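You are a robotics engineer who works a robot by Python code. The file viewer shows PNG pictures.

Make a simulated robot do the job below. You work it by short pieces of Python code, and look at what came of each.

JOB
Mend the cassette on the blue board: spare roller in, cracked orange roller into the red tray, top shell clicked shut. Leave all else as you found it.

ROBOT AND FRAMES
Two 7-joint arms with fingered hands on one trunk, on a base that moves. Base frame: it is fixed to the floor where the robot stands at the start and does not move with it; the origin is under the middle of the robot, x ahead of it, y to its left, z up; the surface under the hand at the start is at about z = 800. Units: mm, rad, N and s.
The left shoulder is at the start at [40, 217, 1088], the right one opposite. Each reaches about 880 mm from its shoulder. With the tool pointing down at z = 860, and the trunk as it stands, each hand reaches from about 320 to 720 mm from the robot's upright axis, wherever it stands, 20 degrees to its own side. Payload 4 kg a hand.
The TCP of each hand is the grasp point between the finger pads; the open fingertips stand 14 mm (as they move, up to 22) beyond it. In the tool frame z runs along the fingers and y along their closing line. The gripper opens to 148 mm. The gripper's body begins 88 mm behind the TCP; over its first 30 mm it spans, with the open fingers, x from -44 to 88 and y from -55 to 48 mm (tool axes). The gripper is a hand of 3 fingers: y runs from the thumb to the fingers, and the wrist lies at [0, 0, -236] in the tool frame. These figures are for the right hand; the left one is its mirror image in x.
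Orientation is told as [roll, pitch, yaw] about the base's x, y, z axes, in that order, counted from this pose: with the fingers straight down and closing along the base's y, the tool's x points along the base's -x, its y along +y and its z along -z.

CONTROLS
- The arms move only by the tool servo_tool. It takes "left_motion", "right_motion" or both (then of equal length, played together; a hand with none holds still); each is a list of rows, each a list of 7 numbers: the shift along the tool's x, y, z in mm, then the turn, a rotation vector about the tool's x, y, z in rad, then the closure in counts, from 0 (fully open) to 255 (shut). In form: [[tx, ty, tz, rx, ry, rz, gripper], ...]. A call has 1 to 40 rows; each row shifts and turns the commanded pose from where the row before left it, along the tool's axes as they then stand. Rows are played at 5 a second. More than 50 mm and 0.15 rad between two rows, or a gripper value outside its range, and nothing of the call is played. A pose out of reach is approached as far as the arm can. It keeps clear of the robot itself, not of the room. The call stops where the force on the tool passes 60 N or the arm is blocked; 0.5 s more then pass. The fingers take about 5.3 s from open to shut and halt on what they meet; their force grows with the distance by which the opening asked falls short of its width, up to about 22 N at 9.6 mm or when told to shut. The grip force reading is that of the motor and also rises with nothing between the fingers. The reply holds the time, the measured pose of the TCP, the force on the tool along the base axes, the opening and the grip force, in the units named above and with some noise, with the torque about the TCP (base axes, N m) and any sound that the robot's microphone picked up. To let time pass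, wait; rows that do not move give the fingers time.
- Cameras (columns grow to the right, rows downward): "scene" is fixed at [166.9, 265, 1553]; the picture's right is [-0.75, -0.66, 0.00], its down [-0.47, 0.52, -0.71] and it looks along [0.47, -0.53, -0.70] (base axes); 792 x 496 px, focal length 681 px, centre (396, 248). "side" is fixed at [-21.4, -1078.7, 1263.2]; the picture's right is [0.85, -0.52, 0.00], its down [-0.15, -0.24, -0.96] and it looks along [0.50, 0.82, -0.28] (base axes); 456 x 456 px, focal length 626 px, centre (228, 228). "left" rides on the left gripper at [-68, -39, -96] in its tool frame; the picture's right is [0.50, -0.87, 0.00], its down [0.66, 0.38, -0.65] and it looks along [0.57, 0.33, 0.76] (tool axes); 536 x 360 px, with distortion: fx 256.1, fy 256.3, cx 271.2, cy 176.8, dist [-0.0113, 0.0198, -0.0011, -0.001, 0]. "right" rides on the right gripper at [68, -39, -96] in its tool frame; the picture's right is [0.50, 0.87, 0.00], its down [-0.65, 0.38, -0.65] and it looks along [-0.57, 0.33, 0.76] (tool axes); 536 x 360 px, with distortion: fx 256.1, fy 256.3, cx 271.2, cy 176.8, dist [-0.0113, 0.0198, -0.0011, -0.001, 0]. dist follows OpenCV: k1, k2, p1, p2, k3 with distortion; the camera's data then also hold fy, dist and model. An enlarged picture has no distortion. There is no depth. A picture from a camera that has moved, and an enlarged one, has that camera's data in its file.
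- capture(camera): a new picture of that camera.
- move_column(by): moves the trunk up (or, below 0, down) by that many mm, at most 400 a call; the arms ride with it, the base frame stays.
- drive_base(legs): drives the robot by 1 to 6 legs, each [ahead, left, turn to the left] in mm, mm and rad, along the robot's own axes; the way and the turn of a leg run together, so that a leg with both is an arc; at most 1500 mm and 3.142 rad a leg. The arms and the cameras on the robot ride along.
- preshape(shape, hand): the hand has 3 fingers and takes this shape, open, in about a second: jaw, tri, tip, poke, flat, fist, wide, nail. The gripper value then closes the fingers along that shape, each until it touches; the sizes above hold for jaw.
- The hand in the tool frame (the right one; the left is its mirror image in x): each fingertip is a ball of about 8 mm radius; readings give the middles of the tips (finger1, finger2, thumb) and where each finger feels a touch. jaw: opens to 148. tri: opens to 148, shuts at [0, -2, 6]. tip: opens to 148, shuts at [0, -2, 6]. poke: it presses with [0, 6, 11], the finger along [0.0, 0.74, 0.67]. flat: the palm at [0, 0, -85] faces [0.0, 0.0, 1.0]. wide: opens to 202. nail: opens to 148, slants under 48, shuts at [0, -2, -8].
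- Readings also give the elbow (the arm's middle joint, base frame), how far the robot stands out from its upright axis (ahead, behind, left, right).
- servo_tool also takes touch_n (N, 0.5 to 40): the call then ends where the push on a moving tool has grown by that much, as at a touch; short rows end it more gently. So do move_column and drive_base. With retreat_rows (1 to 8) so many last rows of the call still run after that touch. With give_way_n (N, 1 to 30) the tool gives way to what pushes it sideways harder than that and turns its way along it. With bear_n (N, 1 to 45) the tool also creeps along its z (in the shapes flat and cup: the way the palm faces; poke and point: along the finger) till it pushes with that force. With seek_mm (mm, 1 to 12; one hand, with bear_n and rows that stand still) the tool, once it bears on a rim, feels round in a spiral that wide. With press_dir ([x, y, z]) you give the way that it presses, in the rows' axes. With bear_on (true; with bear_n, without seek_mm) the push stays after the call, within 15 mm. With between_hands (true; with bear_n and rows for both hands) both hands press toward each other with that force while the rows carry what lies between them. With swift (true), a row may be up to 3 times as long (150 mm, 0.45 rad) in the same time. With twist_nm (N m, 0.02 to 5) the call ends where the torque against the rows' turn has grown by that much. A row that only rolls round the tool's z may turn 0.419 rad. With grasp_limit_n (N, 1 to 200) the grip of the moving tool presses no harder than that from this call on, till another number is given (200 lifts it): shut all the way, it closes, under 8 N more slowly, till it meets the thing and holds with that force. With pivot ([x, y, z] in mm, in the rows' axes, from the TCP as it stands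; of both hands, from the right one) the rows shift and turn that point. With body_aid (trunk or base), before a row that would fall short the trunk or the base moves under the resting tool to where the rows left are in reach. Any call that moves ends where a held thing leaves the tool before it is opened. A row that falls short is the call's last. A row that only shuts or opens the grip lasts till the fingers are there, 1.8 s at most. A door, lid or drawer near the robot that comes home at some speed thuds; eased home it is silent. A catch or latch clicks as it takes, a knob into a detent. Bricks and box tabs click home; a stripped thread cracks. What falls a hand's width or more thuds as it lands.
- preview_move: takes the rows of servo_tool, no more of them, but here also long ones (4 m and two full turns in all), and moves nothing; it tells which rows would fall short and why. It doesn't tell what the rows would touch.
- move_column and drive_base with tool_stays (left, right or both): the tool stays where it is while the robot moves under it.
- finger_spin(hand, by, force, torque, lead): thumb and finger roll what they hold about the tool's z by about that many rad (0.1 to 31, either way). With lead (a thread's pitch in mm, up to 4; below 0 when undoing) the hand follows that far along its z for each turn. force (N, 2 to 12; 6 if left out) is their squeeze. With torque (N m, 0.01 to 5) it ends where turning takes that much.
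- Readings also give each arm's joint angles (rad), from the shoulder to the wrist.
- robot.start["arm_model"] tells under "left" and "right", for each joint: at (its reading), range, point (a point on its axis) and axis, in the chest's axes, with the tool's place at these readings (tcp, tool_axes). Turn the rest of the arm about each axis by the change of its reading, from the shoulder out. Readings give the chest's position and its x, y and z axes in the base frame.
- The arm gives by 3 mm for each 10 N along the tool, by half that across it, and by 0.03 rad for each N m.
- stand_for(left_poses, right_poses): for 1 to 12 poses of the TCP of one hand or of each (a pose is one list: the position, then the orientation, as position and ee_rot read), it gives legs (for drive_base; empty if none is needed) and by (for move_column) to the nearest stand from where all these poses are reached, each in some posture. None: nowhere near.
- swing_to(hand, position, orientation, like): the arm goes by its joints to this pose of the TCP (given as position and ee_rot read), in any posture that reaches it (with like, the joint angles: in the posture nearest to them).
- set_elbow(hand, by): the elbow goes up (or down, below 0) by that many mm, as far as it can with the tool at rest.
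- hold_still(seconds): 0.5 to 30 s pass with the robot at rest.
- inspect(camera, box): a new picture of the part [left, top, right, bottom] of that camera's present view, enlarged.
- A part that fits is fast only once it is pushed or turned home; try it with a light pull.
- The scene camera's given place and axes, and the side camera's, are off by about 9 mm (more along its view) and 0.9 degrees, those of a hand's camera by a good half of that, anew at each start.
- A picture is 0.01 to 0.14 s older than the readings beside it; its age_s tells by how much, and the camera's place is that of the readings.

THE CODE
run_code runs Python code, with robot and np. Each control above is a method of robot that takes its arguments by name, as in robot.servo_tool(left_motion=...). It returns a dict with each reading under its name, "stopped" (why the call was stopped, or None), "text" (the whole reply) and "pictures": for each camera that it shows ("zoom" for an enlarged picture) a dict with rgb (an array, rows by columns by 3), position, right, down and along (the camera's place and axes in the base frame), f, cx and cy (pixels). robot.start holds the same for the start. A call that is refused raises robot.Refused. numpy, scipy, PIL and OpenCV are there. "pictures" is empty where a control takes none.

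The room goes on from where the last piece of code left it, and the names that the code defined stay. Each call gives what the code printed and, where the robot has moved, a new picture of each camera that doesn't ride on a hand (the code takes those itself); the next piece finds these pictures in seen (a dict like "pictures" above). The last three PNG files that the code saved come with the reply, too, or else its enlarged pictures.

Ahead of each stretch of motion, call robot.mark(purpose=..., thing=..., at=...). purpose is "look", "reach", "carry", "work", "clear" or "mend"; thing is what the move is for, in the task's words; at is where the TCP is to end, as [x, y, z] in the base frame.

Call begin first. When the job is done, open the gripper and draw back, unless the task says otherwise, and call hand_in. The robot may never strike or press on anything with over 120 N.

Request:
begin()

```text
The code runs in /workdir/runs/start0.
clock: 0.0
left_position: [505.1, 138.8, 974.2]
left_ee_rot: [0.001, 0.002, 0.001]
left_contact_force: [0.2, -0.1, 0.5]
left_ft_torque: [0.05, -0.02, 0.0]
left_opening: 148.0
left_gripper_force: 0.1
left_shape: jaw
left_fingertips: [[-70.9, 40.9, 5.7], [70.7, 41.5, 5.9], [0.2, -82.0, 5.7]]
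left_joint angles: [1.883, 0.536, -1.644, 1.662, -1.96, 1.998, -1.107]
left_elbow: [354.3, 377.5, 1186.7]
right_position: [430.3, -256.9, 1044.0]
right_ee_rot: [0.001, 0.003, 0.0]
right_contact_force: [0.8, -1.2, 0.5]
right_ft_torque: [-0.01, 0.03, 0.01]
right_opening: 148.0
right_gripper_force: 0.0
right_shape: jaw
right_fingertips: [[72.2, 41.1, 5.8], [-71.4, 41.5, 6.1], [0.3, -82.3, 6.0]]
right_joint angles: [1.925, 0.862, -1.407, 1.883, -2.143, 2.438, 1.733]
right_elbow: [281.9, -478.2, 1183.4]
trunk travel left (down, up): [-258.0, 248.0]
robot x, y, heading: [-3.1, -1.9, 0.003]
stands out: [600.0, 276.0, 444.0, 546.0]
chest position: [4.3, -0.2, 1087.9]
chest axes: [[1.0, 0.0, -0.0046], [0.0, 1.0, 0.0006], [0.0046, -0.0006, 1.0]]
at 0 s; pictures: scene, side
```

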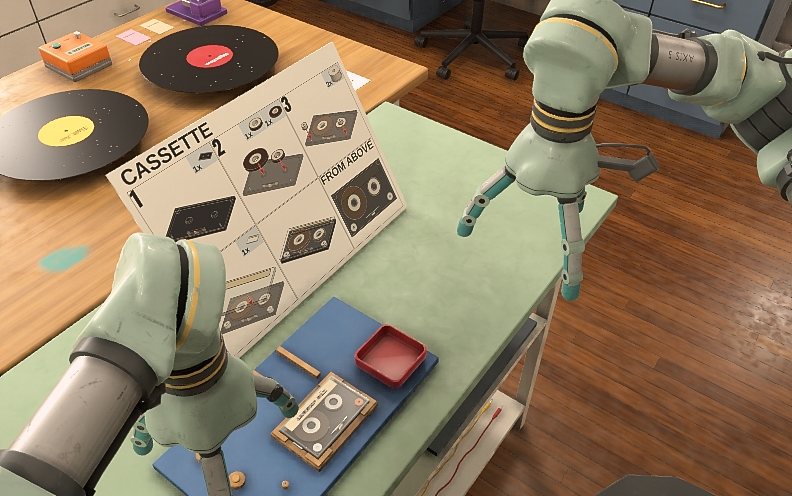

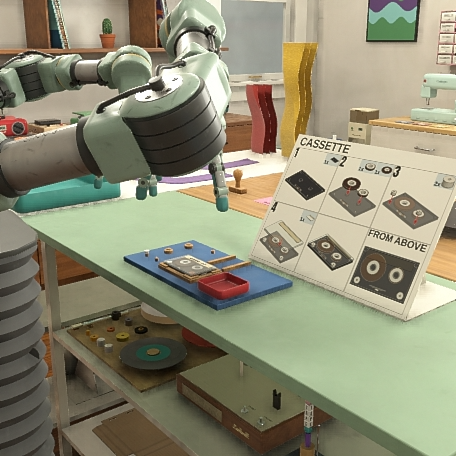

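```python
from PIL import Image
def save(p,name): Image.fromarray(np.asarray(p['rgb']).astype(np.uint8)).save(name)
def insp(cam,box,name):
    r=robot.inspect(camera=cam,box=box); p=r['pictures']['zoom']; save(p,name); return p
a=insp('scene',[255,355,395,485],'a.png')
b=insp('side',[270,125,456,325],'b.png')
c=insp('side',[115,225,295,315],'c.png')
for p in (a,b,c): print({k:(v if k!='rgb' else v.shape) for k,v in p.items()})
print(robot.start.keys())
```

```text
{'position': array([ 166.9,  265. , 1553. ]), 'right': array([-0.7472, -0.6646,  0.    ]), 'down': array([-0.4667,  0.5247, -0.7119]), 'along': array([ 0.4731, -0.5319, -0.7023]), 'f': 2599.7, 'cx': 666.9, 'cy': -408.2, 'age_s': 0.066, 'rgb': (496, 792, 3)}
{'position': array([  -21.4, -1078.7,  1263.2]), 'right': array([ 0.8513, -0.5246,  0.    ]), 'down': array([-0.1494, -0.2424, -0.9586]), 'along': array([ 0.5029,  0.8161, -0.2848]), 'f': 1428.2, 'cx': -63.8, 'cy': 234.8, 'age_s': 0.075, 'rgb': (456, 456, 3)}
{'position': array([  -21.4, -1078.7,  1263.2]), 'right': array([ 0.8513, -0.5246,  0.    ]), 'down': array([-0.1494, -0.2424, -0.9586]), 'along': array([ 0.5029,  0.8161, -0.2848]), 'f': 1586.9, 'cx': 286.3, 'cy': 121.6, 'age_s': 0.075, 'rgb': (456, 456, 3)}
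dict_keys(['stopped', 'text', 'clock', 'left_position', 'left_ee_rot', 'left_contact_force', 'left_ft_torque', 'left_opening', 'left_gripper_force', 'left_shape', 'left_fingertips', 'left_joint angles', 'left_elbow', 'right_position', 'right_ee_rot', 'right_contact_force', 'right_ft_torque', 'right_opening', 'right_gripper_force', 'right_shape', 'right_fingertips', 'right_joint angles', 'right_elbow', 'trunk travel left (down, up)', 'robot x, y, heading', 'stands out', 'chest position', 'chest axes', 'pictures', 'arm_model'])
at 0 s; pictures: a.png, b.png, c.png
```

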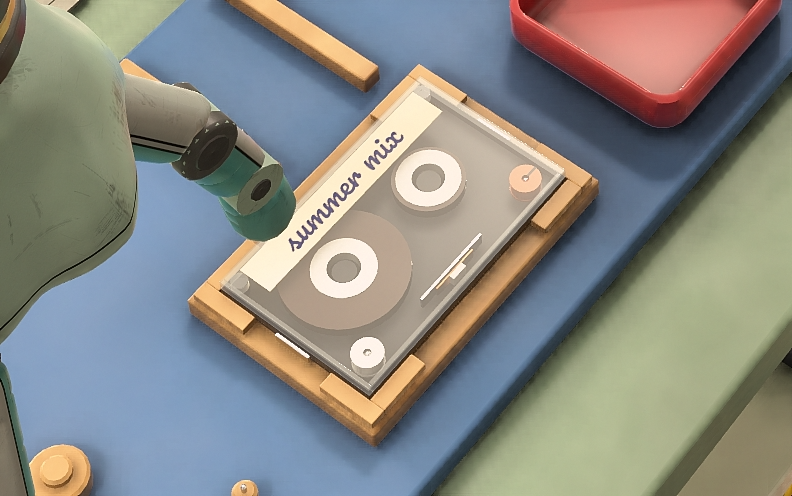

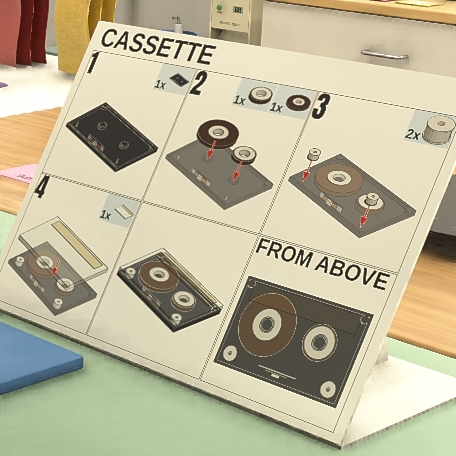

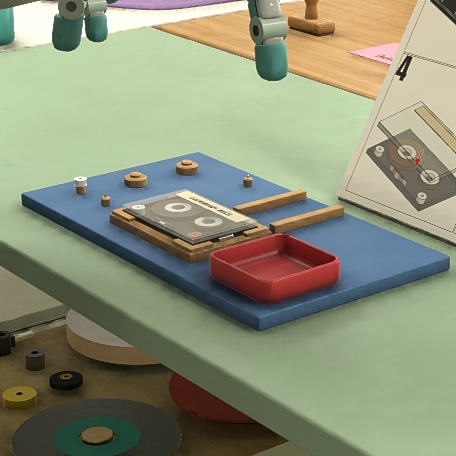

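```python
def cap(cam,name=None):
    r=robot.capture(camera=cam); p=r['pictures'][cam]
    if name: save(p,name)
    return p
L0=cap('left','a.png')
print({k:(v if k!='rgb' else v.shape) for k,v in L0.items()})
S1=insp('side',[150,230,226,306],'b.png')
S2=insp('side',[130,220,206,296],'c.png')
```

```text
{'position': array([ 572.1,  101.1, 1069.7]), 'right': array([-5.004e-01, -8.659e-01,  5.000e-04]), 'down': array([-0.6548,  0.3788,  0.654 ]), 'along': array([-0.5665,  0.3269, -0.7565]), 'f': 256.1, 'cx': 271.2, 'cy': 176.8, 'fy': 256.3, 'dist': array([-0.0113,  0.0198, -0.0011, -0.001 ,  0.    ]), 'model': 'radial', 'age_s': 0.044, 'rgb': (360, 536, 3)}
at 0 s; pictures: a.png, b.png, c.png
```

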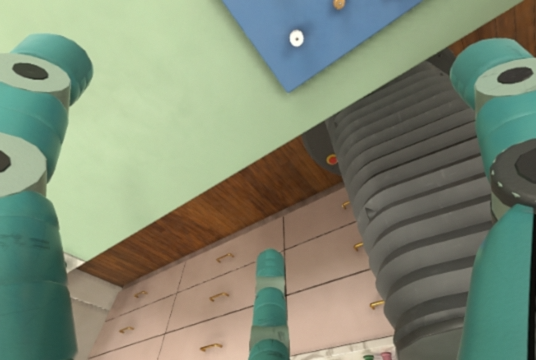

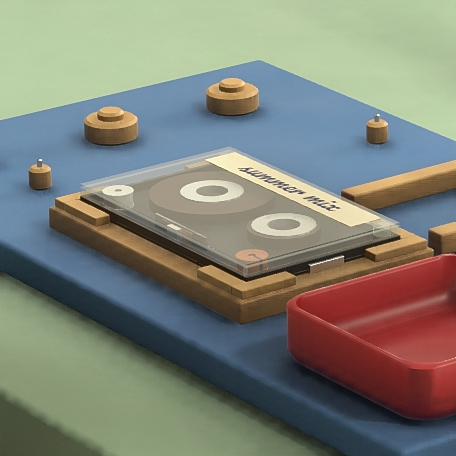

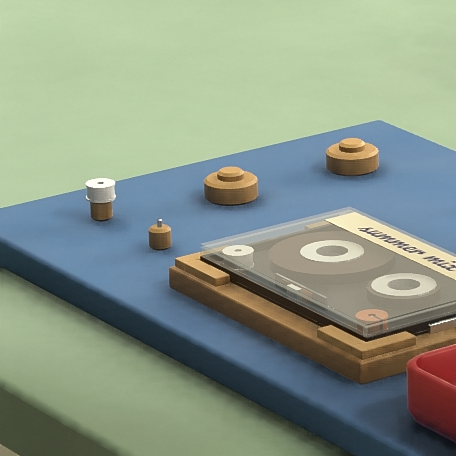

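```python
C1=insp('scene',[262,398,394,481],'a.png')
C2=insp('scene',[272,355,404,438],'b.png')
C3=insp('scene',[180,413,312,496],'c.png')
for p in (C1,C2,C3,S1,S2): print({k:(v if k!='rgb' else v.shape) for k,v in p.items() if k in('f','cx','cy','rgb')})
```

```text
{'f': 4071.8, 'cx': 802.4, 'cy': -896.4, 'rgb': (496, 792, 3)}
{'f': 4071.8, 'cx': 742.6, 'cy': -639.4, 'rgb': (496, 792, 3)}
{'f': 4071.8, 'cx': 1292.4, 'cy': -986.0, 'rgb': (496, 792, 3)}
{'f': 3758.5, 'cx': 468.0, 'cy': -12.0, 'rgb': (456, 456, 3)}
{'f': 3758.5, 'cx': 588.0, 'cy': 48.0, 'rgb': (456, 456, 3)}
at 0 s; pictures: a.png, b.png, c.png
```

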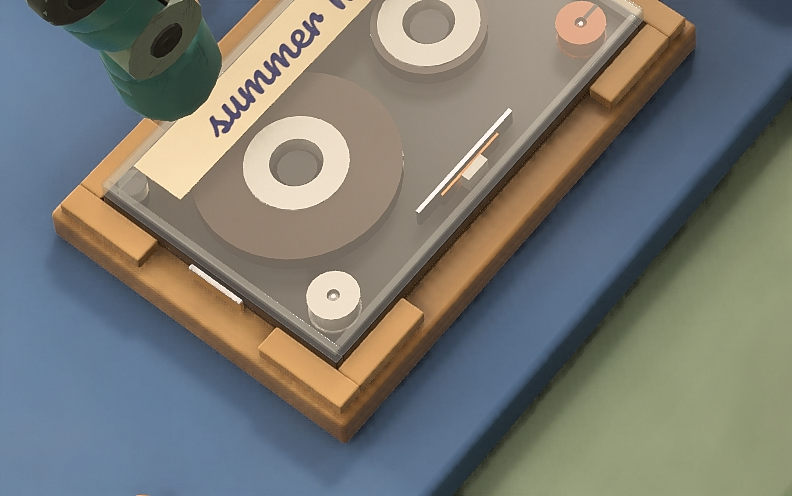

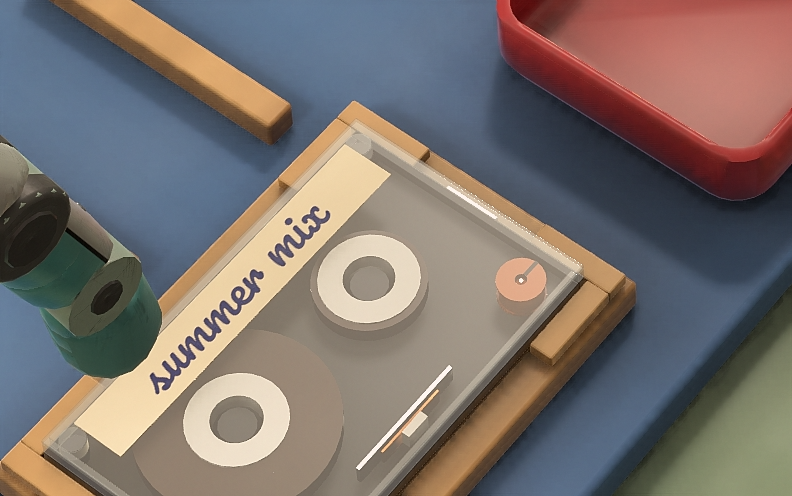

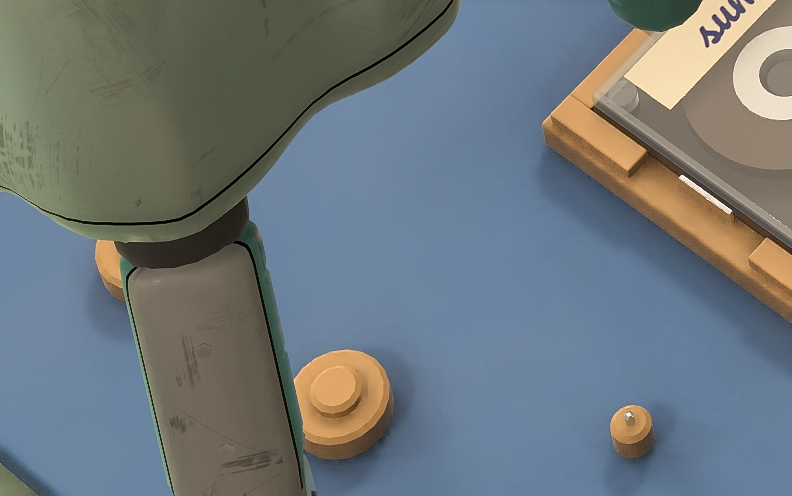

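```python
K1=insp('scene',[200,200,360,340],'a.png')
K2=insp('scene',[290,130,422,250],'b.png')
K3=insp('scene',[210,50,380,210],'c.png')
```

```text
at 0 s; pictures: a.png, b.png, c.png
```

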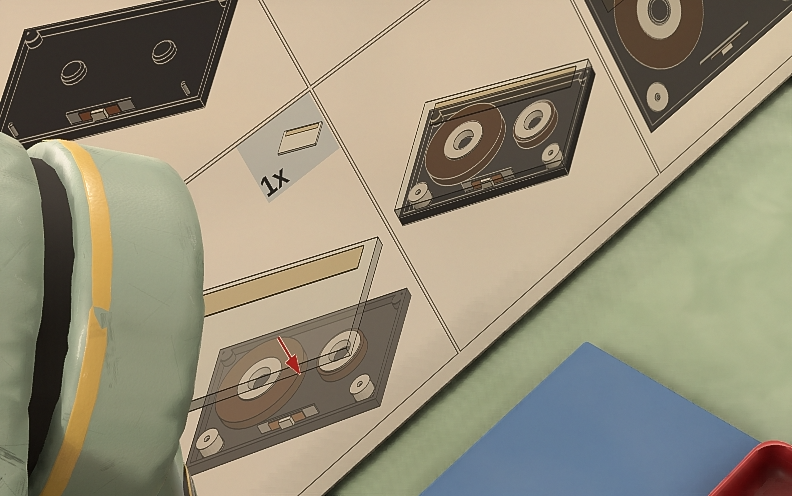

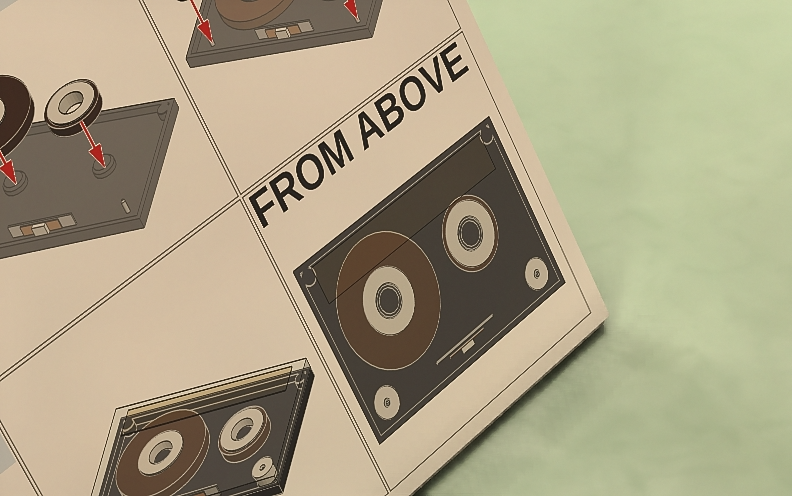

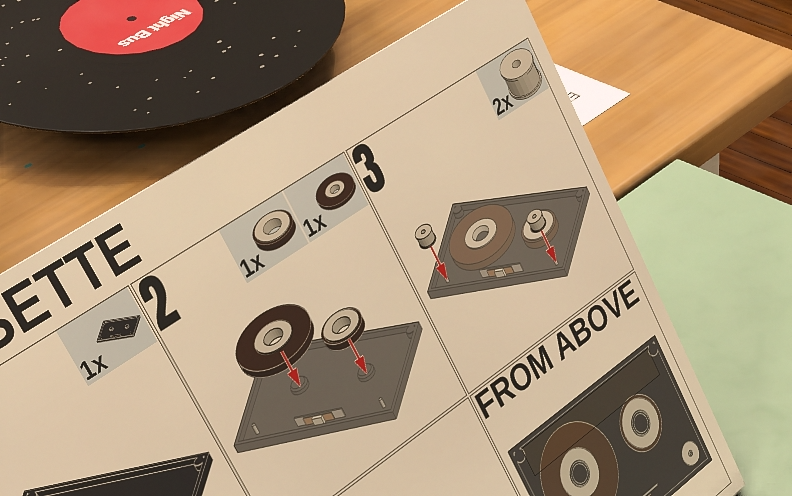

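```python
import cv2
np.set_printoptions(precision=2,suppress=True,linewidth=150)
def ray(p,u,v):
    if 'dist' in p and p.get('dist') is not None:
        K=np.array([[p['f'],0,p['cx']],[0,p['fy'],p['cy']],[0,0,1]])
        x,y=cv2.undistortPoints(np.array([[[u,v]]],float),K,np.array(p['dist']))[0,0]
    else:
        x,y=(u-p['cx'])/p['f'],(v-p['cy'])/p['f']
    d=np.array(p['right'])*x+np.array(p['down'])*y+np.array(p['along'])
    return np.array(p['position'],float),d/np.linalg.norm(d)
def onz(p,u,v,z):
    o,d=ray(p,u,v); return o+d*(z-o[2])/d[2]
def tri(*obs):
    A=np.zeros((3,3));b=np.zeros(3);rs=[ray(*o) for o in obs]
    for o,d in rs:
        M=np.eye(3)-np.outer(d,d);A+=M;b+=M@o
    X=np.linalg.solve(A,b)
    return X,[round(float(np.linalg.norm(np.cross(X-o,d))),2) for o,d in rs]
def proj(p,X):
    d=np.array(X,float)-p['position'];x,y,z=d@p['right'],d@p['down'],d@p['along']
    x/=z;y/=z
    if 'dist' in p and p.get('dist') is not None:
        k1,k2,p1,p2,k3=p['dist'];r2=x*x+y*y;s=1+k1*r2+k2*r2*r2
        x,y=x*s+2*p1*x*y+p2*(r2+2*x*x),y*s+p1*(r2+2*y*y)+2*p2*x*y
        return np.array([p['f']*x+p['cx'],p['fy']*y+p['cy']])
    return np.array([p['f']*x+p['cx'],p['f']*y+p['cy']])
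print('pin',tri((C3,629,414),(S2,160,220)))
print('bigpeg',tri((C3,336,385),(S2,231,171)))
print('white',tri((C1,333,294),(S1,118,190)))
print('orange',tri((C2,521,280),(S1,252,255)))
print('hubL',tri((C1,296,159),(S1,210,190)))
print('hubR',tri((C2,369,277),(S1,283,224)))
print('nest nearleft top',tri((C1,346,424),(S1,50,207)))
print('nest nearright top',tri((C2,635,286),(S1,242,304)))
print('spare',tri((L0,296,38),(S2,100,183)))
```

```text
pin (array([506.92,  75.83, 822.66]), [4.71, 4.71])
bigpeg (array([552.14, 109.39, 823.65]), [4.3, 4.3])
white (array([510.2 ,  21.98, 826.56]), [5.55, 5.55])
orange (array([518.72, -56.27, 825.21]), [6.95, 6.95])
hubL (array([537.59,   6.04, 826.19]), [5.47, 5.47])
hubR (array([542.3 , -35.59, 825.22]), [6.44, 6.44])
nest nearleft top (array([491.49,  37.19, 819.4 ]), [5.47, 5.47])
nest nearright top (array([504.24, -74.91, 817.  ]), [7.45, 7.45])
spare (array([510.41, 111.76, 827.11]), [5.25, 5.25])
at 0 s; pictures: none, as the robot has not moved
```

```python
F1=insp('scene',[440,190,610,310],'a.png')
F2=insp('side',[130,145,236,251],'b.png')
R0=cap('right','c.png')
print({k:(v if k!='rgb' else v.shape) for k,v in R0.items()})
```

```text
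{'position': array([ 362.4, -296.4, 1141.7]), 'right': array([-0.5 ,  0.87,  0.  ]), 'down': array([0.66, 0.38, 0.65]), 'along': array([ 0.57,  0.33, -0.76]), 'f': 256.1, 'cx': 271.2, 'cy': 176.8, 'fy': 256.3, 'dist': array([-0.01,  0.02, -0.  , -0.  ,  0.  ]), 'model': 'radial', 'age_s': 0.032, 'rgb': (360, 536, 3)}
at 0 s; pictures: a.png, b.png, c.png
```

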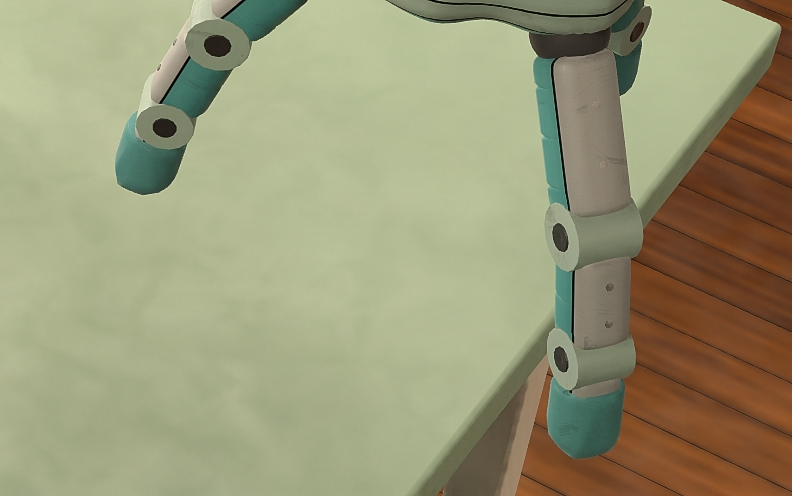

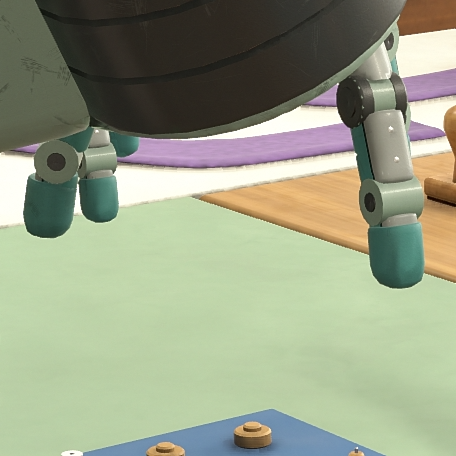

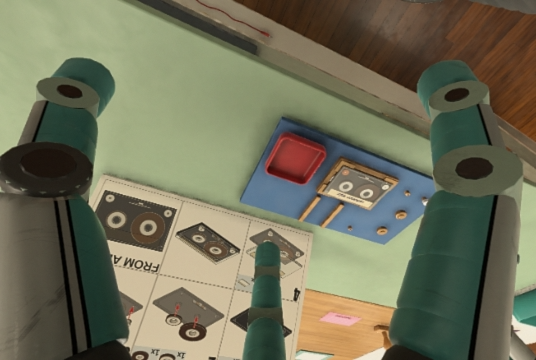

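```python
R1=insp('right',[312,155,402,215],'a.png')
R2=insp('right',[240,110,440,250],'b.png')
L1=insp('left',[270,0,360,60],'c.png')
for p in (R1,R2,L1): print({k:(v if k!='rgb' else v.shape) for k,v in p.items()})
```

```text
{'position': array([ 362.4, -296.4, 1141.7]), 'right': array([-0.5 ,  0.87,  0.  ]), 'down': array([0.66, 0.38, 0.65]), 'along': array([ 0.57,  0.33, -0.76]), 'f': 1517.3, 'cx': -242.0, 'cy': 129.5, 'age_s': 0.032, 'rgb': (357, 536, 3)}
{'position': array([ 362.4, -296.4, 1141.7]), 'right': array([-0.5 ,  0.87,  0.  ]), 'down': array([0.66, 0.38, 0.65]), 'along': array([ 0.57,  0.33, -0.76]), 'f': 652.4, 'cx': 91.9, 'cy': 170.0, 'age_s': 0.032, 'rgb': (357, 536, 3)}
{'position': array([ 572.1,  101.1, 1069.7]), 'right': array([-0.5 , -0.87,  0.  ]), 'down': array([-0.65,  0.38,  0.65]), 'along': array([-0.57,  0.33, -0.76]), 'f': 1522.9, 'cx': 6.8, 'cy': 1050.1, 'age_s': 0.044, 'rgb': (357, 536, 3)}
at 0 s; pictures: a.png, b.png, c.png
```

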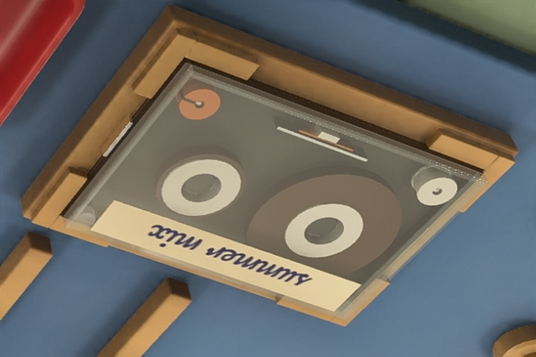

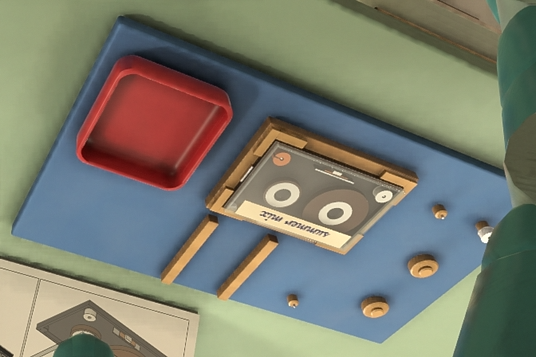

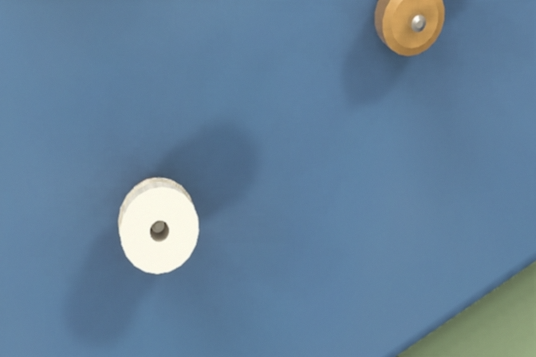

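```python
from scipy.spatial.transform import Rotation as Rot
RD=np.diag([-1.,1,-1])
def Rof(rpy): return Rot.from_euler('xyz',rpy).as_matrix()@RD
def pose(r,h): return np.array(r[h+'_position'],float),Rof(r[h+'_ee_rot'])
def tips(r,h):
    P,R=pose(r,h); return [P+R@np.array(t) for t in r[h+'_fingertips']]
st=robot.start
def overlay(p,pts,name,rad=8,scale=1):
    im=np.ascontiguousarray(p['rgb']).astype(np.uint8).copy()
    if scale!=1: im=cv2.resize(im,None,fx=scale,fy=scale,interpolation=cv2.INTER_CUBIC)
    for X in pts:
        uv=(proj(p,X)+0.5)*scale-0.5; z=(np.array(X)-p['position'])@p['along']
        if abs(uv).max()<5000:
            cv2.circle(im,(int(uv[0]*16),int(uv[1]*16)),int(16*max(1,scale*p['f']*rad/z)),(255,0,0),1,cv2.LINE_AA,4)
    if name: Image.fromarray(im).save(name)
    return im
T=tips(st,'left')+tips(st,'right')
overlay(F1,T,'a.png');overlay(F2,T,'b.png')
F3=insp('scene',[120,380,305,496],'c.png');overlay(F3,T,'c.png')
print(np.array(T))
```

```text
[[ 575.95  179.78  968.4 ]
 [ 434.35  180.24  968.48]
 [ 504.97   56.81  968.42]
 [ 358.08 -215.79 1038.46]
 [ 501.68 -215.39 1037.73]
 [ 429.98 -339.19 1037.92]]
at 0 s; pictures: a.png, b.png, c.png
```

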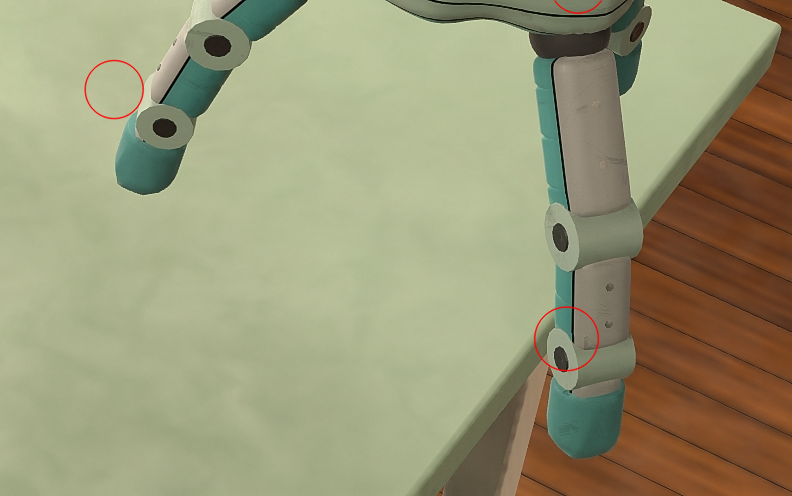

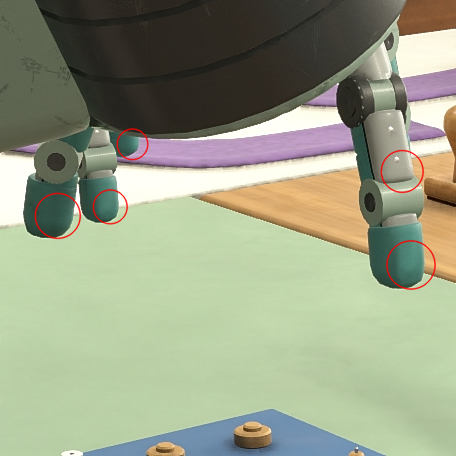

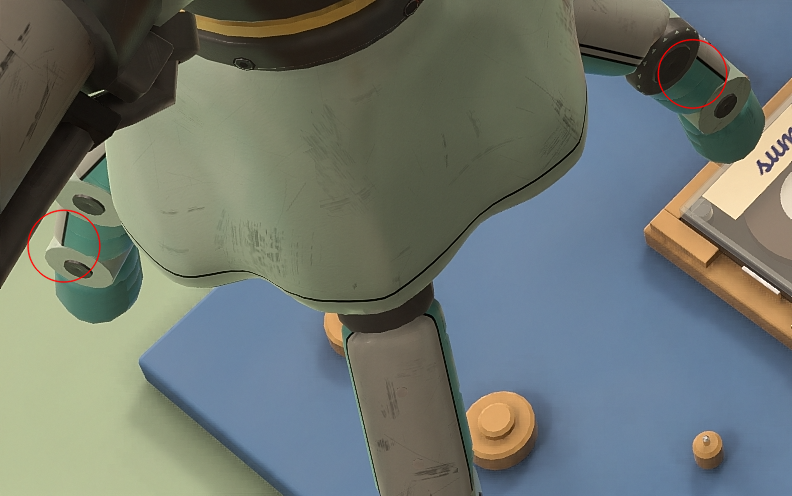

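```python
overlay(R0,tips(st,'right'),'a.png',scale=2);overlay(L0,tips(st,'left'),'b.png',scale=2)
R3=insp('right',[340,180,440,247],'c.png')
```

```text
at 0 s; pictures: a.png, b.png, c.png
```

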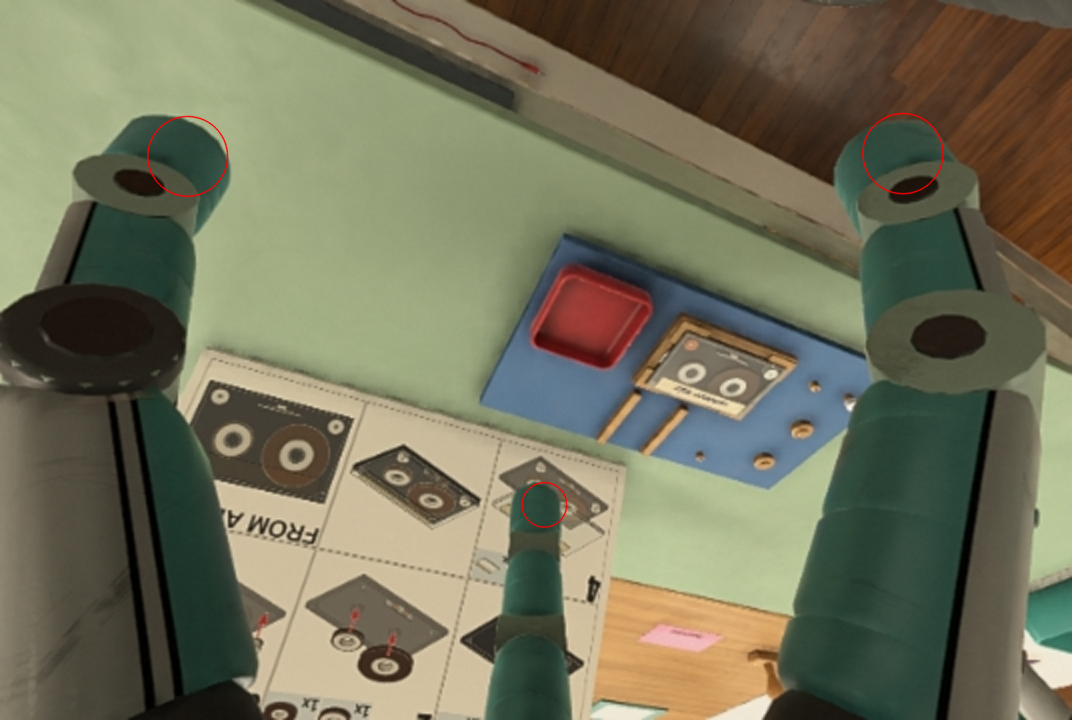

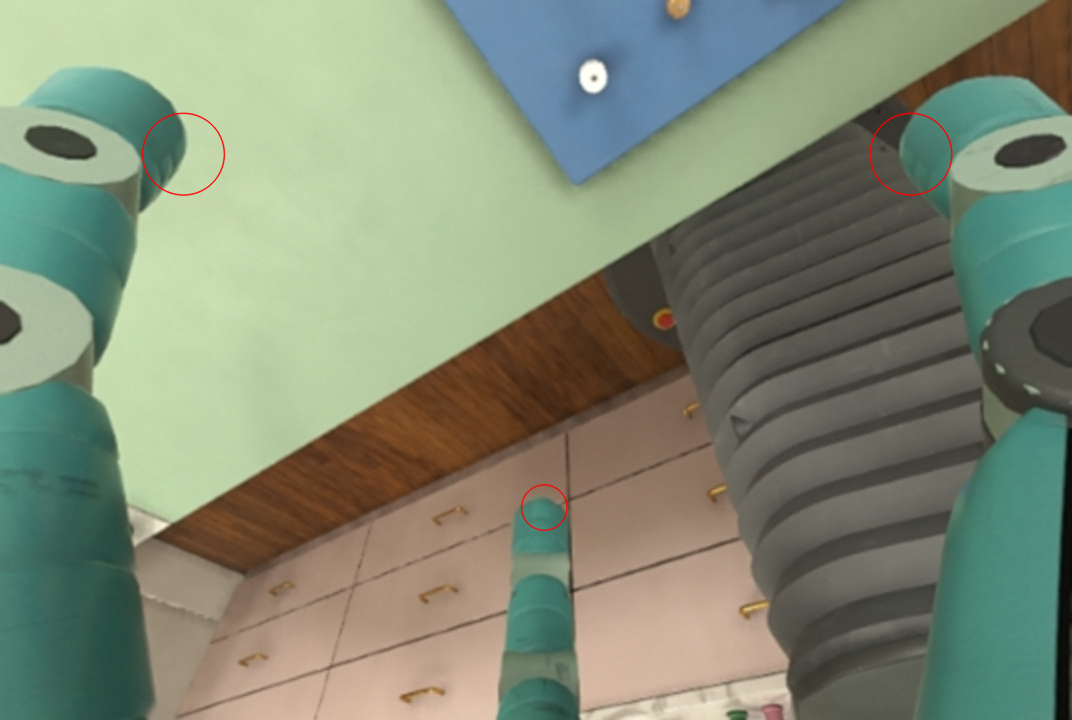

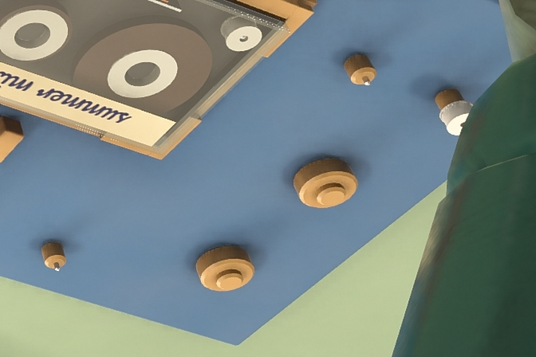

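```python
from scipy.optimize import least_squares
for p in (C1,C2,C3,K1,K2,K3,F1,F3,a): p['cam']='scene'
for p in (S1,S2,F2,b,c): p['cam']='side'
for p in (R0,R1,R2,R3): p['cam']='right'
for p in (L0,L1): p['cam']='left'
SC=c
CAMS=['scene','side','left','right']
corr={k:np.zeros(6) for k in CAMS}
def fix(p,cr=None):
    cr=(cr or corr)[p['cam']]
    M=np.array([p['right'],p['down'],p['along']],float).T
    U,_,Vt=np.linalg.svd(M);M=U@Vt
    q=dict(p);q['position']=np.array(p['position'])+M@cr[3:]
    M2=M@Rot.from_rotvec(cr[:3]).as_matrix()
    q['right'],q['down'],q['along']=M2.T
    return q
OBS=[] # name,pic,u,v,sigma
def ob(n,*l,s=1.5):
    for p,u,v in l: OBS.append((n,p,u,v,s))
ob('pinA',(C3,629,414),(S2,160,220),(L1,419,21),(R3,366.5,82.5))
ob('pinB',(S1,377,115),(R3,57,269))
ob('bigA',(C3,336,385),(S2,231,171),(R3,331,195))
ob('bigB',(S2,352,142),(R3,229,282))
ob('white',(C1,333,294),(S1,118,190),(R1,437,191))
ob('orange',(C2,521,280),(S1,252,255),(R1,199,105))
ob('hubL',(C1,296,162),(S1,210,190),(R1,324,231))
ob('hubR',(C2,369,277),(S1,283,224),(R1,201,188))
ob('spare',(L1,159.5,231),(S2,100,183))
ob('bFL',(S2,381,121),(R3,238,345),(F3,139,361),s=3)
ob('bFR',(K1,586,342),(R2,13,234),(SC,449,256),s=2)
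KN=[] # known 3D
Tl,Tr=tips(st,'left'),tips(st,'right')
KN+=[(Tr[1],F1,145,165,4),(Tr[0],F1,584,426,4),(Tl[0],F3,94,287,5),(Tl[2],F3,725,130,5),
     (Tr[0],F2,48,214,3),(Tr[2],F2,397,264,3),(Tl[2],F2,99,205,3),(Tl[0],F2,123,141,3),
     (Tr[1],R0,267.5,253,1.5),(Tl[1],L0,270.5,261,1.5)]
LM={}
def BA(verbose=True):
    names=sorted({o[0] for o in OBS})
    for n in names:
        if n not in LM: LM[n]=tri(*[(fix(o[1]),o[2],o[3]) for o in OBS if o[0]==n])[0]
    x0=np.concatenate([corr[k] for k in CAMS]+[LM[n] for n in names])
    pics={id(o[1]):o[1] for o in OBS}; pics.update({id(o[1]):o[1] for o in KN})
    def res(x):
        cr={k:x[6*i:6*i+6] for i,k in enumerate(CAMS)}
        P={n:x[24+3*i:27+3*i] for i,n in enumerate(names)}
        fx={i:fix(p,cr) for i,p in pics.items()}
        r=[(proj(fx[id(p)],P[n])-[u,v])/s for n,p,u,v,s in OBS]
        r+=[(proj(fx[id(p)],X)-[u,v])/s for X,p,u,v,s in KN]
        for k in CAMS:
            sc=1 if k in('scene','side') else 0.6
            r.append(cr[k]/(sc*np.array([.012,.012,.012,7,7,12])))
        return np.concatenate(r)
    so=least_squares(res,x0,x_scale=np.concatenate([[.01,.01,.01,5,5,5]*4,[5]*3*len(names)]))
    x=so.x; cov=np.linalg.inv(so.jac.T@so.jac); sd=np.sqrt(np.diag(cov))
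    for i,k in enumerate(CAMS):
        corr[k]=x[6*i:6*i+6]
        if verbose: print(k,np.degrees(corr[k][:3]),corr[k][3:],'sd',np.degrees(sd[6*i:6*i+3]),sd[6*i+3:6*i+6])
    for i,n in enumerate(names):
        LM[n]=x[24+3*i:27+3*i]
        if verbose: print(n,LM[n],sd[24+3*i:27+3*i])
    rr=so.fun[:2*(len(OBS)+len(KN))].reshape(-1,2)
    print('rms',np.sqrt((rr**2).mean()),'worst',[((OBS+KN)[i][0],(OBS+KN)[i][1]['cam'],rr[i]) for i in np.argsort(-np.linalg.norm(rr,axis=1))[:4]])
BA()
```

```text
scene [ 0.66 -0.36 -1.25] [ -3.91  -9.88 -10.69] sd [0.29 0.33 0.15] [4.53 3.86 1.91]
side [-0.07  0.2  -0.02] [ 0.83 -0.84 -2.5 ] sd [0.15 0.13 0.3 ] [2.44 2.68 6.02]
left [-0.01  0.03  0.01] [ 0.72 -1.39 11.34] sd [0.38 0.39 0.29] [1.4  1.62 1.67]
right [-0.15 -0.25 -0.24] [ 2.95 -1.62 -1.25] sd [0.25 0.23 0.22] [1.27 1.44 2.15]
bFL [653.31 161.59 813.02] [1.52 1.46 1.76]
bFR [ 691.06 -172.1   813.01] [1.87 1.5  2.17]
bigA [560.87 106.31 824.28] [1.03 0.98 1.27]
bigB [614.36 111.28 825.18] [1.85 2.89 1.92]
hubL [546.65   1.52 828.07] [0.97 0.88 1.14]
hubR [551.59 -40.68 827.99] [0.99 0.89 1.16]
orange [527.7  -62.05 828.43] [0.97 0.87 1.12]
pinA [515.02  71.34 824.14] [0.95 0.87 1.16]
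pinB [641.61  50.08 824.74] [1.85 2.42 1.89]
spare [510.5 111.2 827.2] [0.92 0.84 1.3 ]
white [518.61  16.9  828.74] [0.93 0.84 1.1 ]
rms 0.3349718031224808 worst [(array([504.97,  56.81, 968.42]), 'scene', array([-1.28, -0.08])), ('bFR', 'right', array([-0.39,  0.85])), (array([ 358.08, -215.79, 1038.46]), 'scene', array([ 0.68, -0.5 ])), ('bigA', 'right', array([-0.15,  0.7 ]))]
at 0 s; pictures: none, as the robot has not moved
```

```python
def crop(p,box,k,name,gamma=1.0):
    im=np.asarray(p['rgb']).astype(np.uint8)[box[1]:box[3],box[0]:box[2]]
    im=cv2.resize(im,None,fx=k,fy=k,interpolation=cv2.INTER_CUBIC)
    if gamma!=1: im=(255*(im/255.)**gamma).astype(np.uint8)
    if name: Image.fromarray(im).save(name)
    q=dict(p);q['rgb']=im;q['f']=p['f']*k;q['cx']=(p['cx']-box[0]+.5)*k-.5;q['cy']=(p['cy']-box[1]+.5)*k-.5
    if 'fy' in p: q['fy']=p['fy']*k
    return q
S1c=crop(S1,[40,135,440,335],3,'a.png',0.8)
C1c=crop(C1,[40,130,440,450],3,'b.png',0.8)
R1c=crop(R1,[0,0,536,357],2,'c.png',0.8)
```

```text
at 0 s; pictures: a.png, b.png, c.png
```

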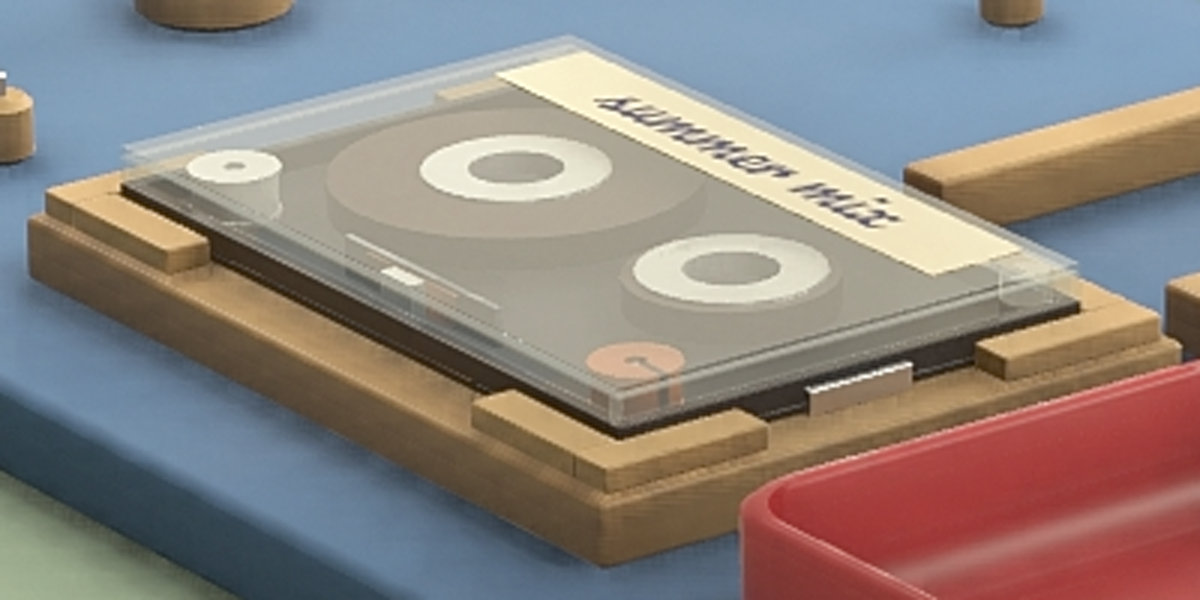

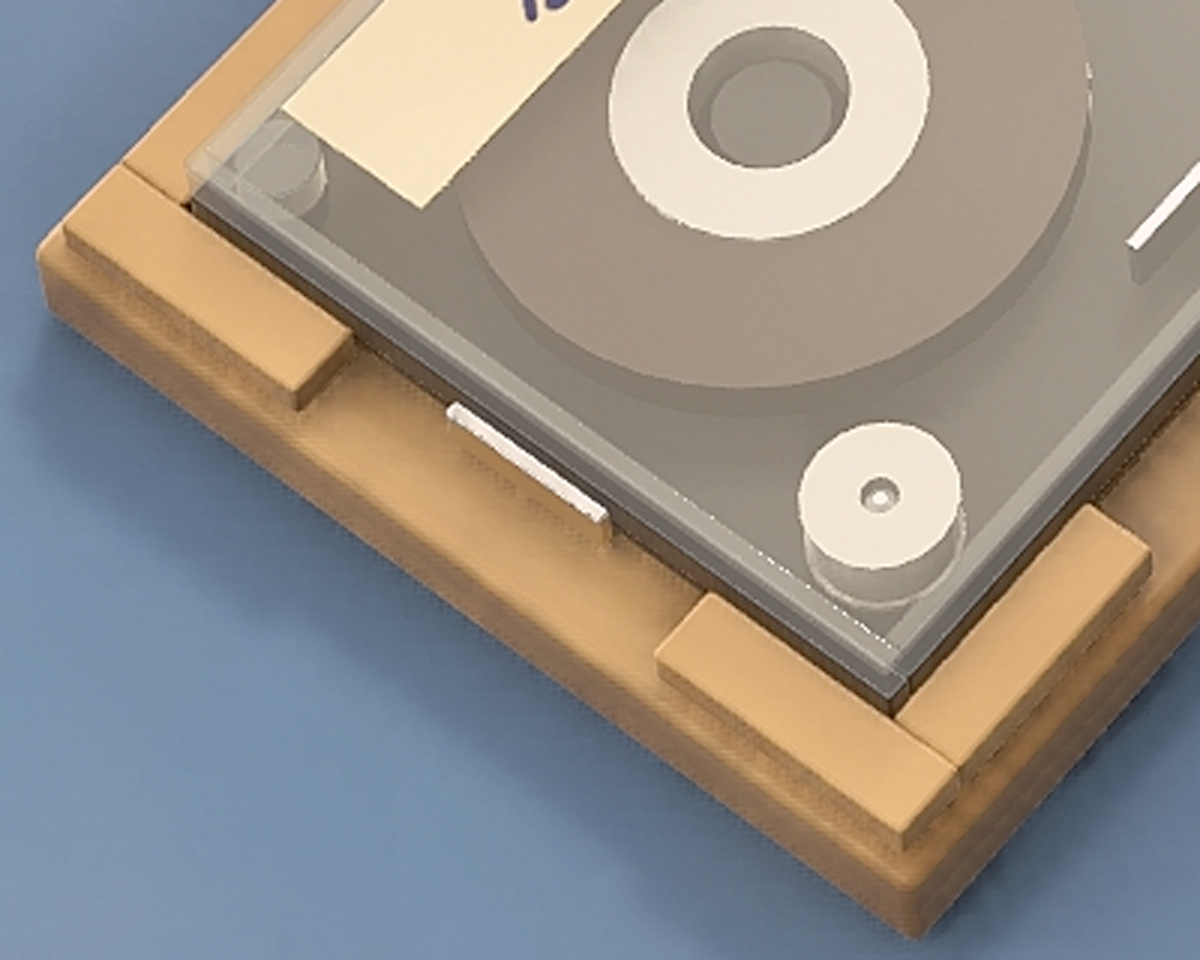

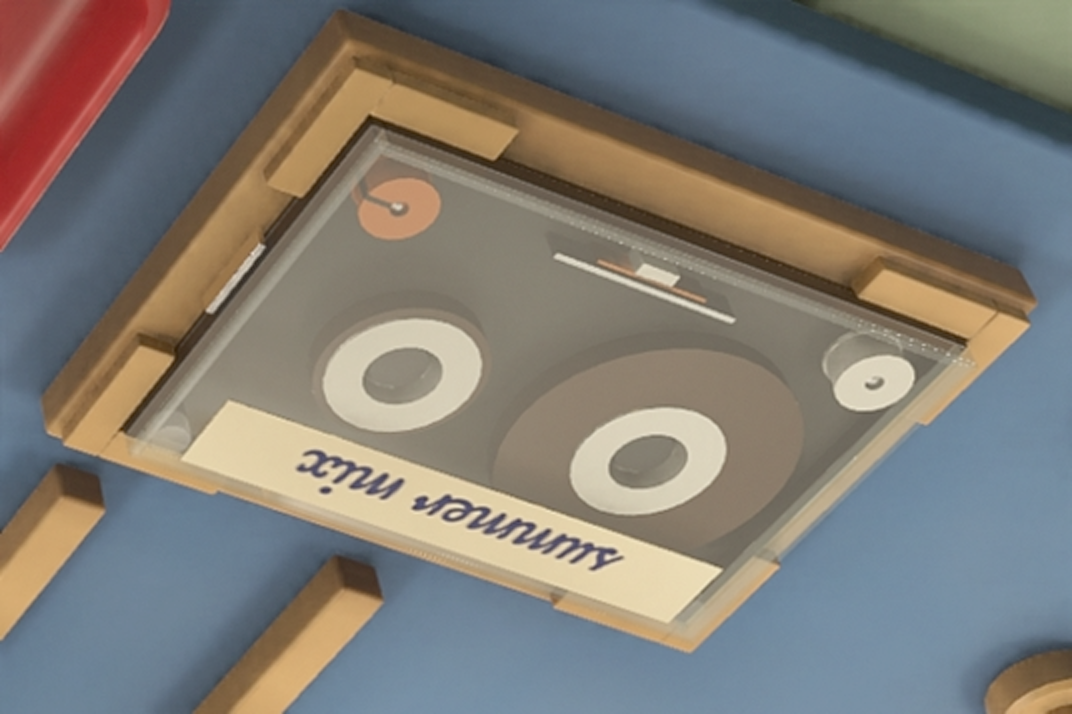

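```python
ob('labFL',(S1c,586,53),(C1c,282,107),(R1c,673,622),s=3)
ob('labNL',(S1c,497,76),(C1c,421,208),(R1c,722,570),s=3)
ob('labFR',(S1c,1020,250),(C2,346,145),(R1c,181,459),s=3)
ob('labNR',(S1c,931,275),(C2,390,174),(R1c,229,402),s=3)
BA()
TH=np.radians(6.5);U=np.array([np.cos(TH),np.sin(TH),0]);V=np.array([-np.sin(TH),np.cos(TH),0]);Z=np.array([0,0,1.])
O=(LM['white']+LM['orange'])/2;O[2]=0
def loc(X): d=np.array(X)-O;return np.array([d@U,d@V,d[2]])
def T3(n,*l):
    X,e=tri(*[(fix(p),u,v) for p,u,v in l]);print(n,X,'local',loc(X),e);return X
T3('topNL',(S1c,122,150),(C1c,900,655),(R1c,975,364))
T3('topFL',(S1c,571,36),(C1c,185,160),(R1c,688,647))
T3('topNR',(S1c,620,389),(C2,584,268),(R1c,380,138))
T3('topFR',(S1c,1077,263),(C2,355,122),(R1c,121,450))
T3('botNL',(S1c,122,186),(C1c,897,697))
T3('botNR',(S1c,620,430),(R1c,372,122))
T3('fenceNL',(S1c,46,191),(C1c,902,826),(R1c,1029,322))
T3('fenceNR',(S1c,604,472),(R1c,358,68))
T3('baseNL',(S1c,28,218),(C1c,912,886),(R1c,1036,298))
T3('railR near',(S1,437,228),(C2,283,112),(R1c,78,500))
T3('railL near',(S1c,924,172),(R1c,357,592))
for n in LM: print(n,loc(LM[n]))
for uv in [(128,55),(231,95),(181,190),(77,155)]: print('tray',onz(fix(R2),*uv,833),loc(onz(fix(R2),*uv,833)))
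for uv in [(210,256),(270,281),(339,260),(283,233)]: print('tray',onz(fix(SC),*uv,833),loc(onz(fix(SC),*uv,833)))
S2c=crop(S2,[60,160,200,260],7,'a.png',0.9)
```

```text
scene [ 0.68 -0.33 -1.25] [ -4.29  -9.58 -10.73] sd [0.29 0.33 0.14] [4.47 3.84 1.9 ]
side [-0.07  0.2  -0.04] [ 0.92 -0.77 -2.83] sd [0.15 0.13 0.29] [2.42 2.66 5.81]
left [-0.01  0.04  0.01] [ 0.7 -1.4 11.2] sd [0.38 0.39 0.29] [1.4  1.62 1.66]
right [-0.13 -0.27 -0.23] [ 3.09 -1.5  -0.93] sd [0.25 0.22 0.21] [1.25 1.42 2.06]
bFL [653.37 161.44 812.96] [1.51 1.45 1.76]
bFR [ 691.03 -172.23  813.09] [1.87 1.49 2.16]
bigA [560.96 106.2  824.22] [1.02 0.97 1.26]
bigB [614.14 110.67 825.39] [1.81 2.76 1.87]
hubL [546.71   1.42 828.05] [0.96 0.87 1.13]
hubR [551.63 -40.78 827.99] [0.98 0.89 1.15]
labFL [568.98  25.65 830.7 ] [0.96 0.88 1.15]
labFR [578.27 -59.49 830.73] [1.06 0.99 1.22]
labNL [556.45  24.15 830.44] [0.94 0.86 1.12]
labNR [565.99 -60.75 830.58] [1.03 0.97 1.2 ]
orange [527.74 -62.14 828.44] [0.96 0.87 1.11]
pinA [515.09  71.25 824.09] [0.94 0.86 1.15]
pinB [641.4   49.6  824.92] [1.8  2.29 1.83]
spare [510.55 111.14 827.14] [0.91 0.84 1.29]
white [518.68  16.81 828.71] [0.92 0.84 1.09]
rms 0.34481004442487406 worst [('labFL', 'right', array([-1.21,  0.39])), (array([504.97,  56.81, 968.42]), 'scene', array([-1.25, -0.06])), ('bFR', 'right', array([-0.47,  0.91])), (array([ 358.08, -215.79, 1038.46]), 'scene', array([ 0.68, -0.5 ]))]
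topNL [508.21  24.51 830.32] local [ -9.56  48.57 830.32] [0.13, 0.06, 0.14]
topFL [571.29  32.52 830.22] local [ 54.01  49.39 830.22] [0.32, 0.28, 0.56]
topNR [519.43 -73.   829.82] local [ -9.46 -49.58 829.82] [0.68, 0.28, 0.49]
topFR [582.15 -65.99 829.57] local [ 53.65 -49.72 829.57] [0.99, 0.63, 1.19]
botNL [508.34  25.07 825.59] local [ -9.37  49.11 825.59] [0.03, 0.03]
botNR [519.74 -72.95 825.46] local [ -9.14 -49.57 825.46] [0.18, 0.18]
fenceNL [501.54  30.86 824.6 ] local [-15.47  55.63 824.6 ] [0.1, 0.14, 0.09]
fenceNR [514.42 -79.29 823.81] local [-15.14 -55.26 823.81] [0.08, 0.08]
baseNL [499.58  32.06 821.06] local [-17.28  57.05 821.06] [0.16, 0.08, 0.22]
railR near [599.8  -60.14 822.19] local [ 71.86 -45.91 822.19] [1.09, 0.52, 0.97]
railL near [592.82 -12.8  823.07] local [ 70.28   1.92 823.07] [0.07, 0.07]
bFL [150.16 168.19 812.96]
bFR [ 149.81 -167.6   813.09]
bigA [ 52.1  123.77 824.22]
bigB [105.44 122.19 825.39]
hubL [ 26.08  21.27 828.05]
hubR [ 26.19 -21.21 827.99]
orange [  0.03 -39.73 828.44]
pinA [  2.57  94.24 824.09]
pinB [125.61  58.43 824.92]
spare [  2.57 134.38 827.14]
white [ -0.03  39.73 828.71]
labFL [ 50.95  42.82 830.7 ]
labFR [ 50.53 -42.82 830.73]
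labNL [ 38.33  42.76 830.44]
labNR [ 38.19 -42.68 830.58]
tray [ 510.23 -186.38  833.  ] [ -31.43 -161.19  833.  ]
tray [ 503.04 -121.87  833.  ] [-31.27 -96.28 833.  ]
tray [ 577.64 -104.11  833.  ] [ 44.85 -87.08 833.  ]
tray [ 585.66 -176.09  833.  ] [  44.68 -159.5   833.  ]
tray [ 509.77 -118.61  833.  ] [-24.22 -93.81 833.  ]
tray [ 522.49 -183.33  833.  ] [ -18.9  -159.55  833.  ]
tray [ 586.78 -175.35  833.  ] [  45.87 -158.9   833.  ]
tray [ 581.22 -105.87  833.  ] [ 48.22 -89.23 833.  ]
at 0 s; pictures: a.png
```

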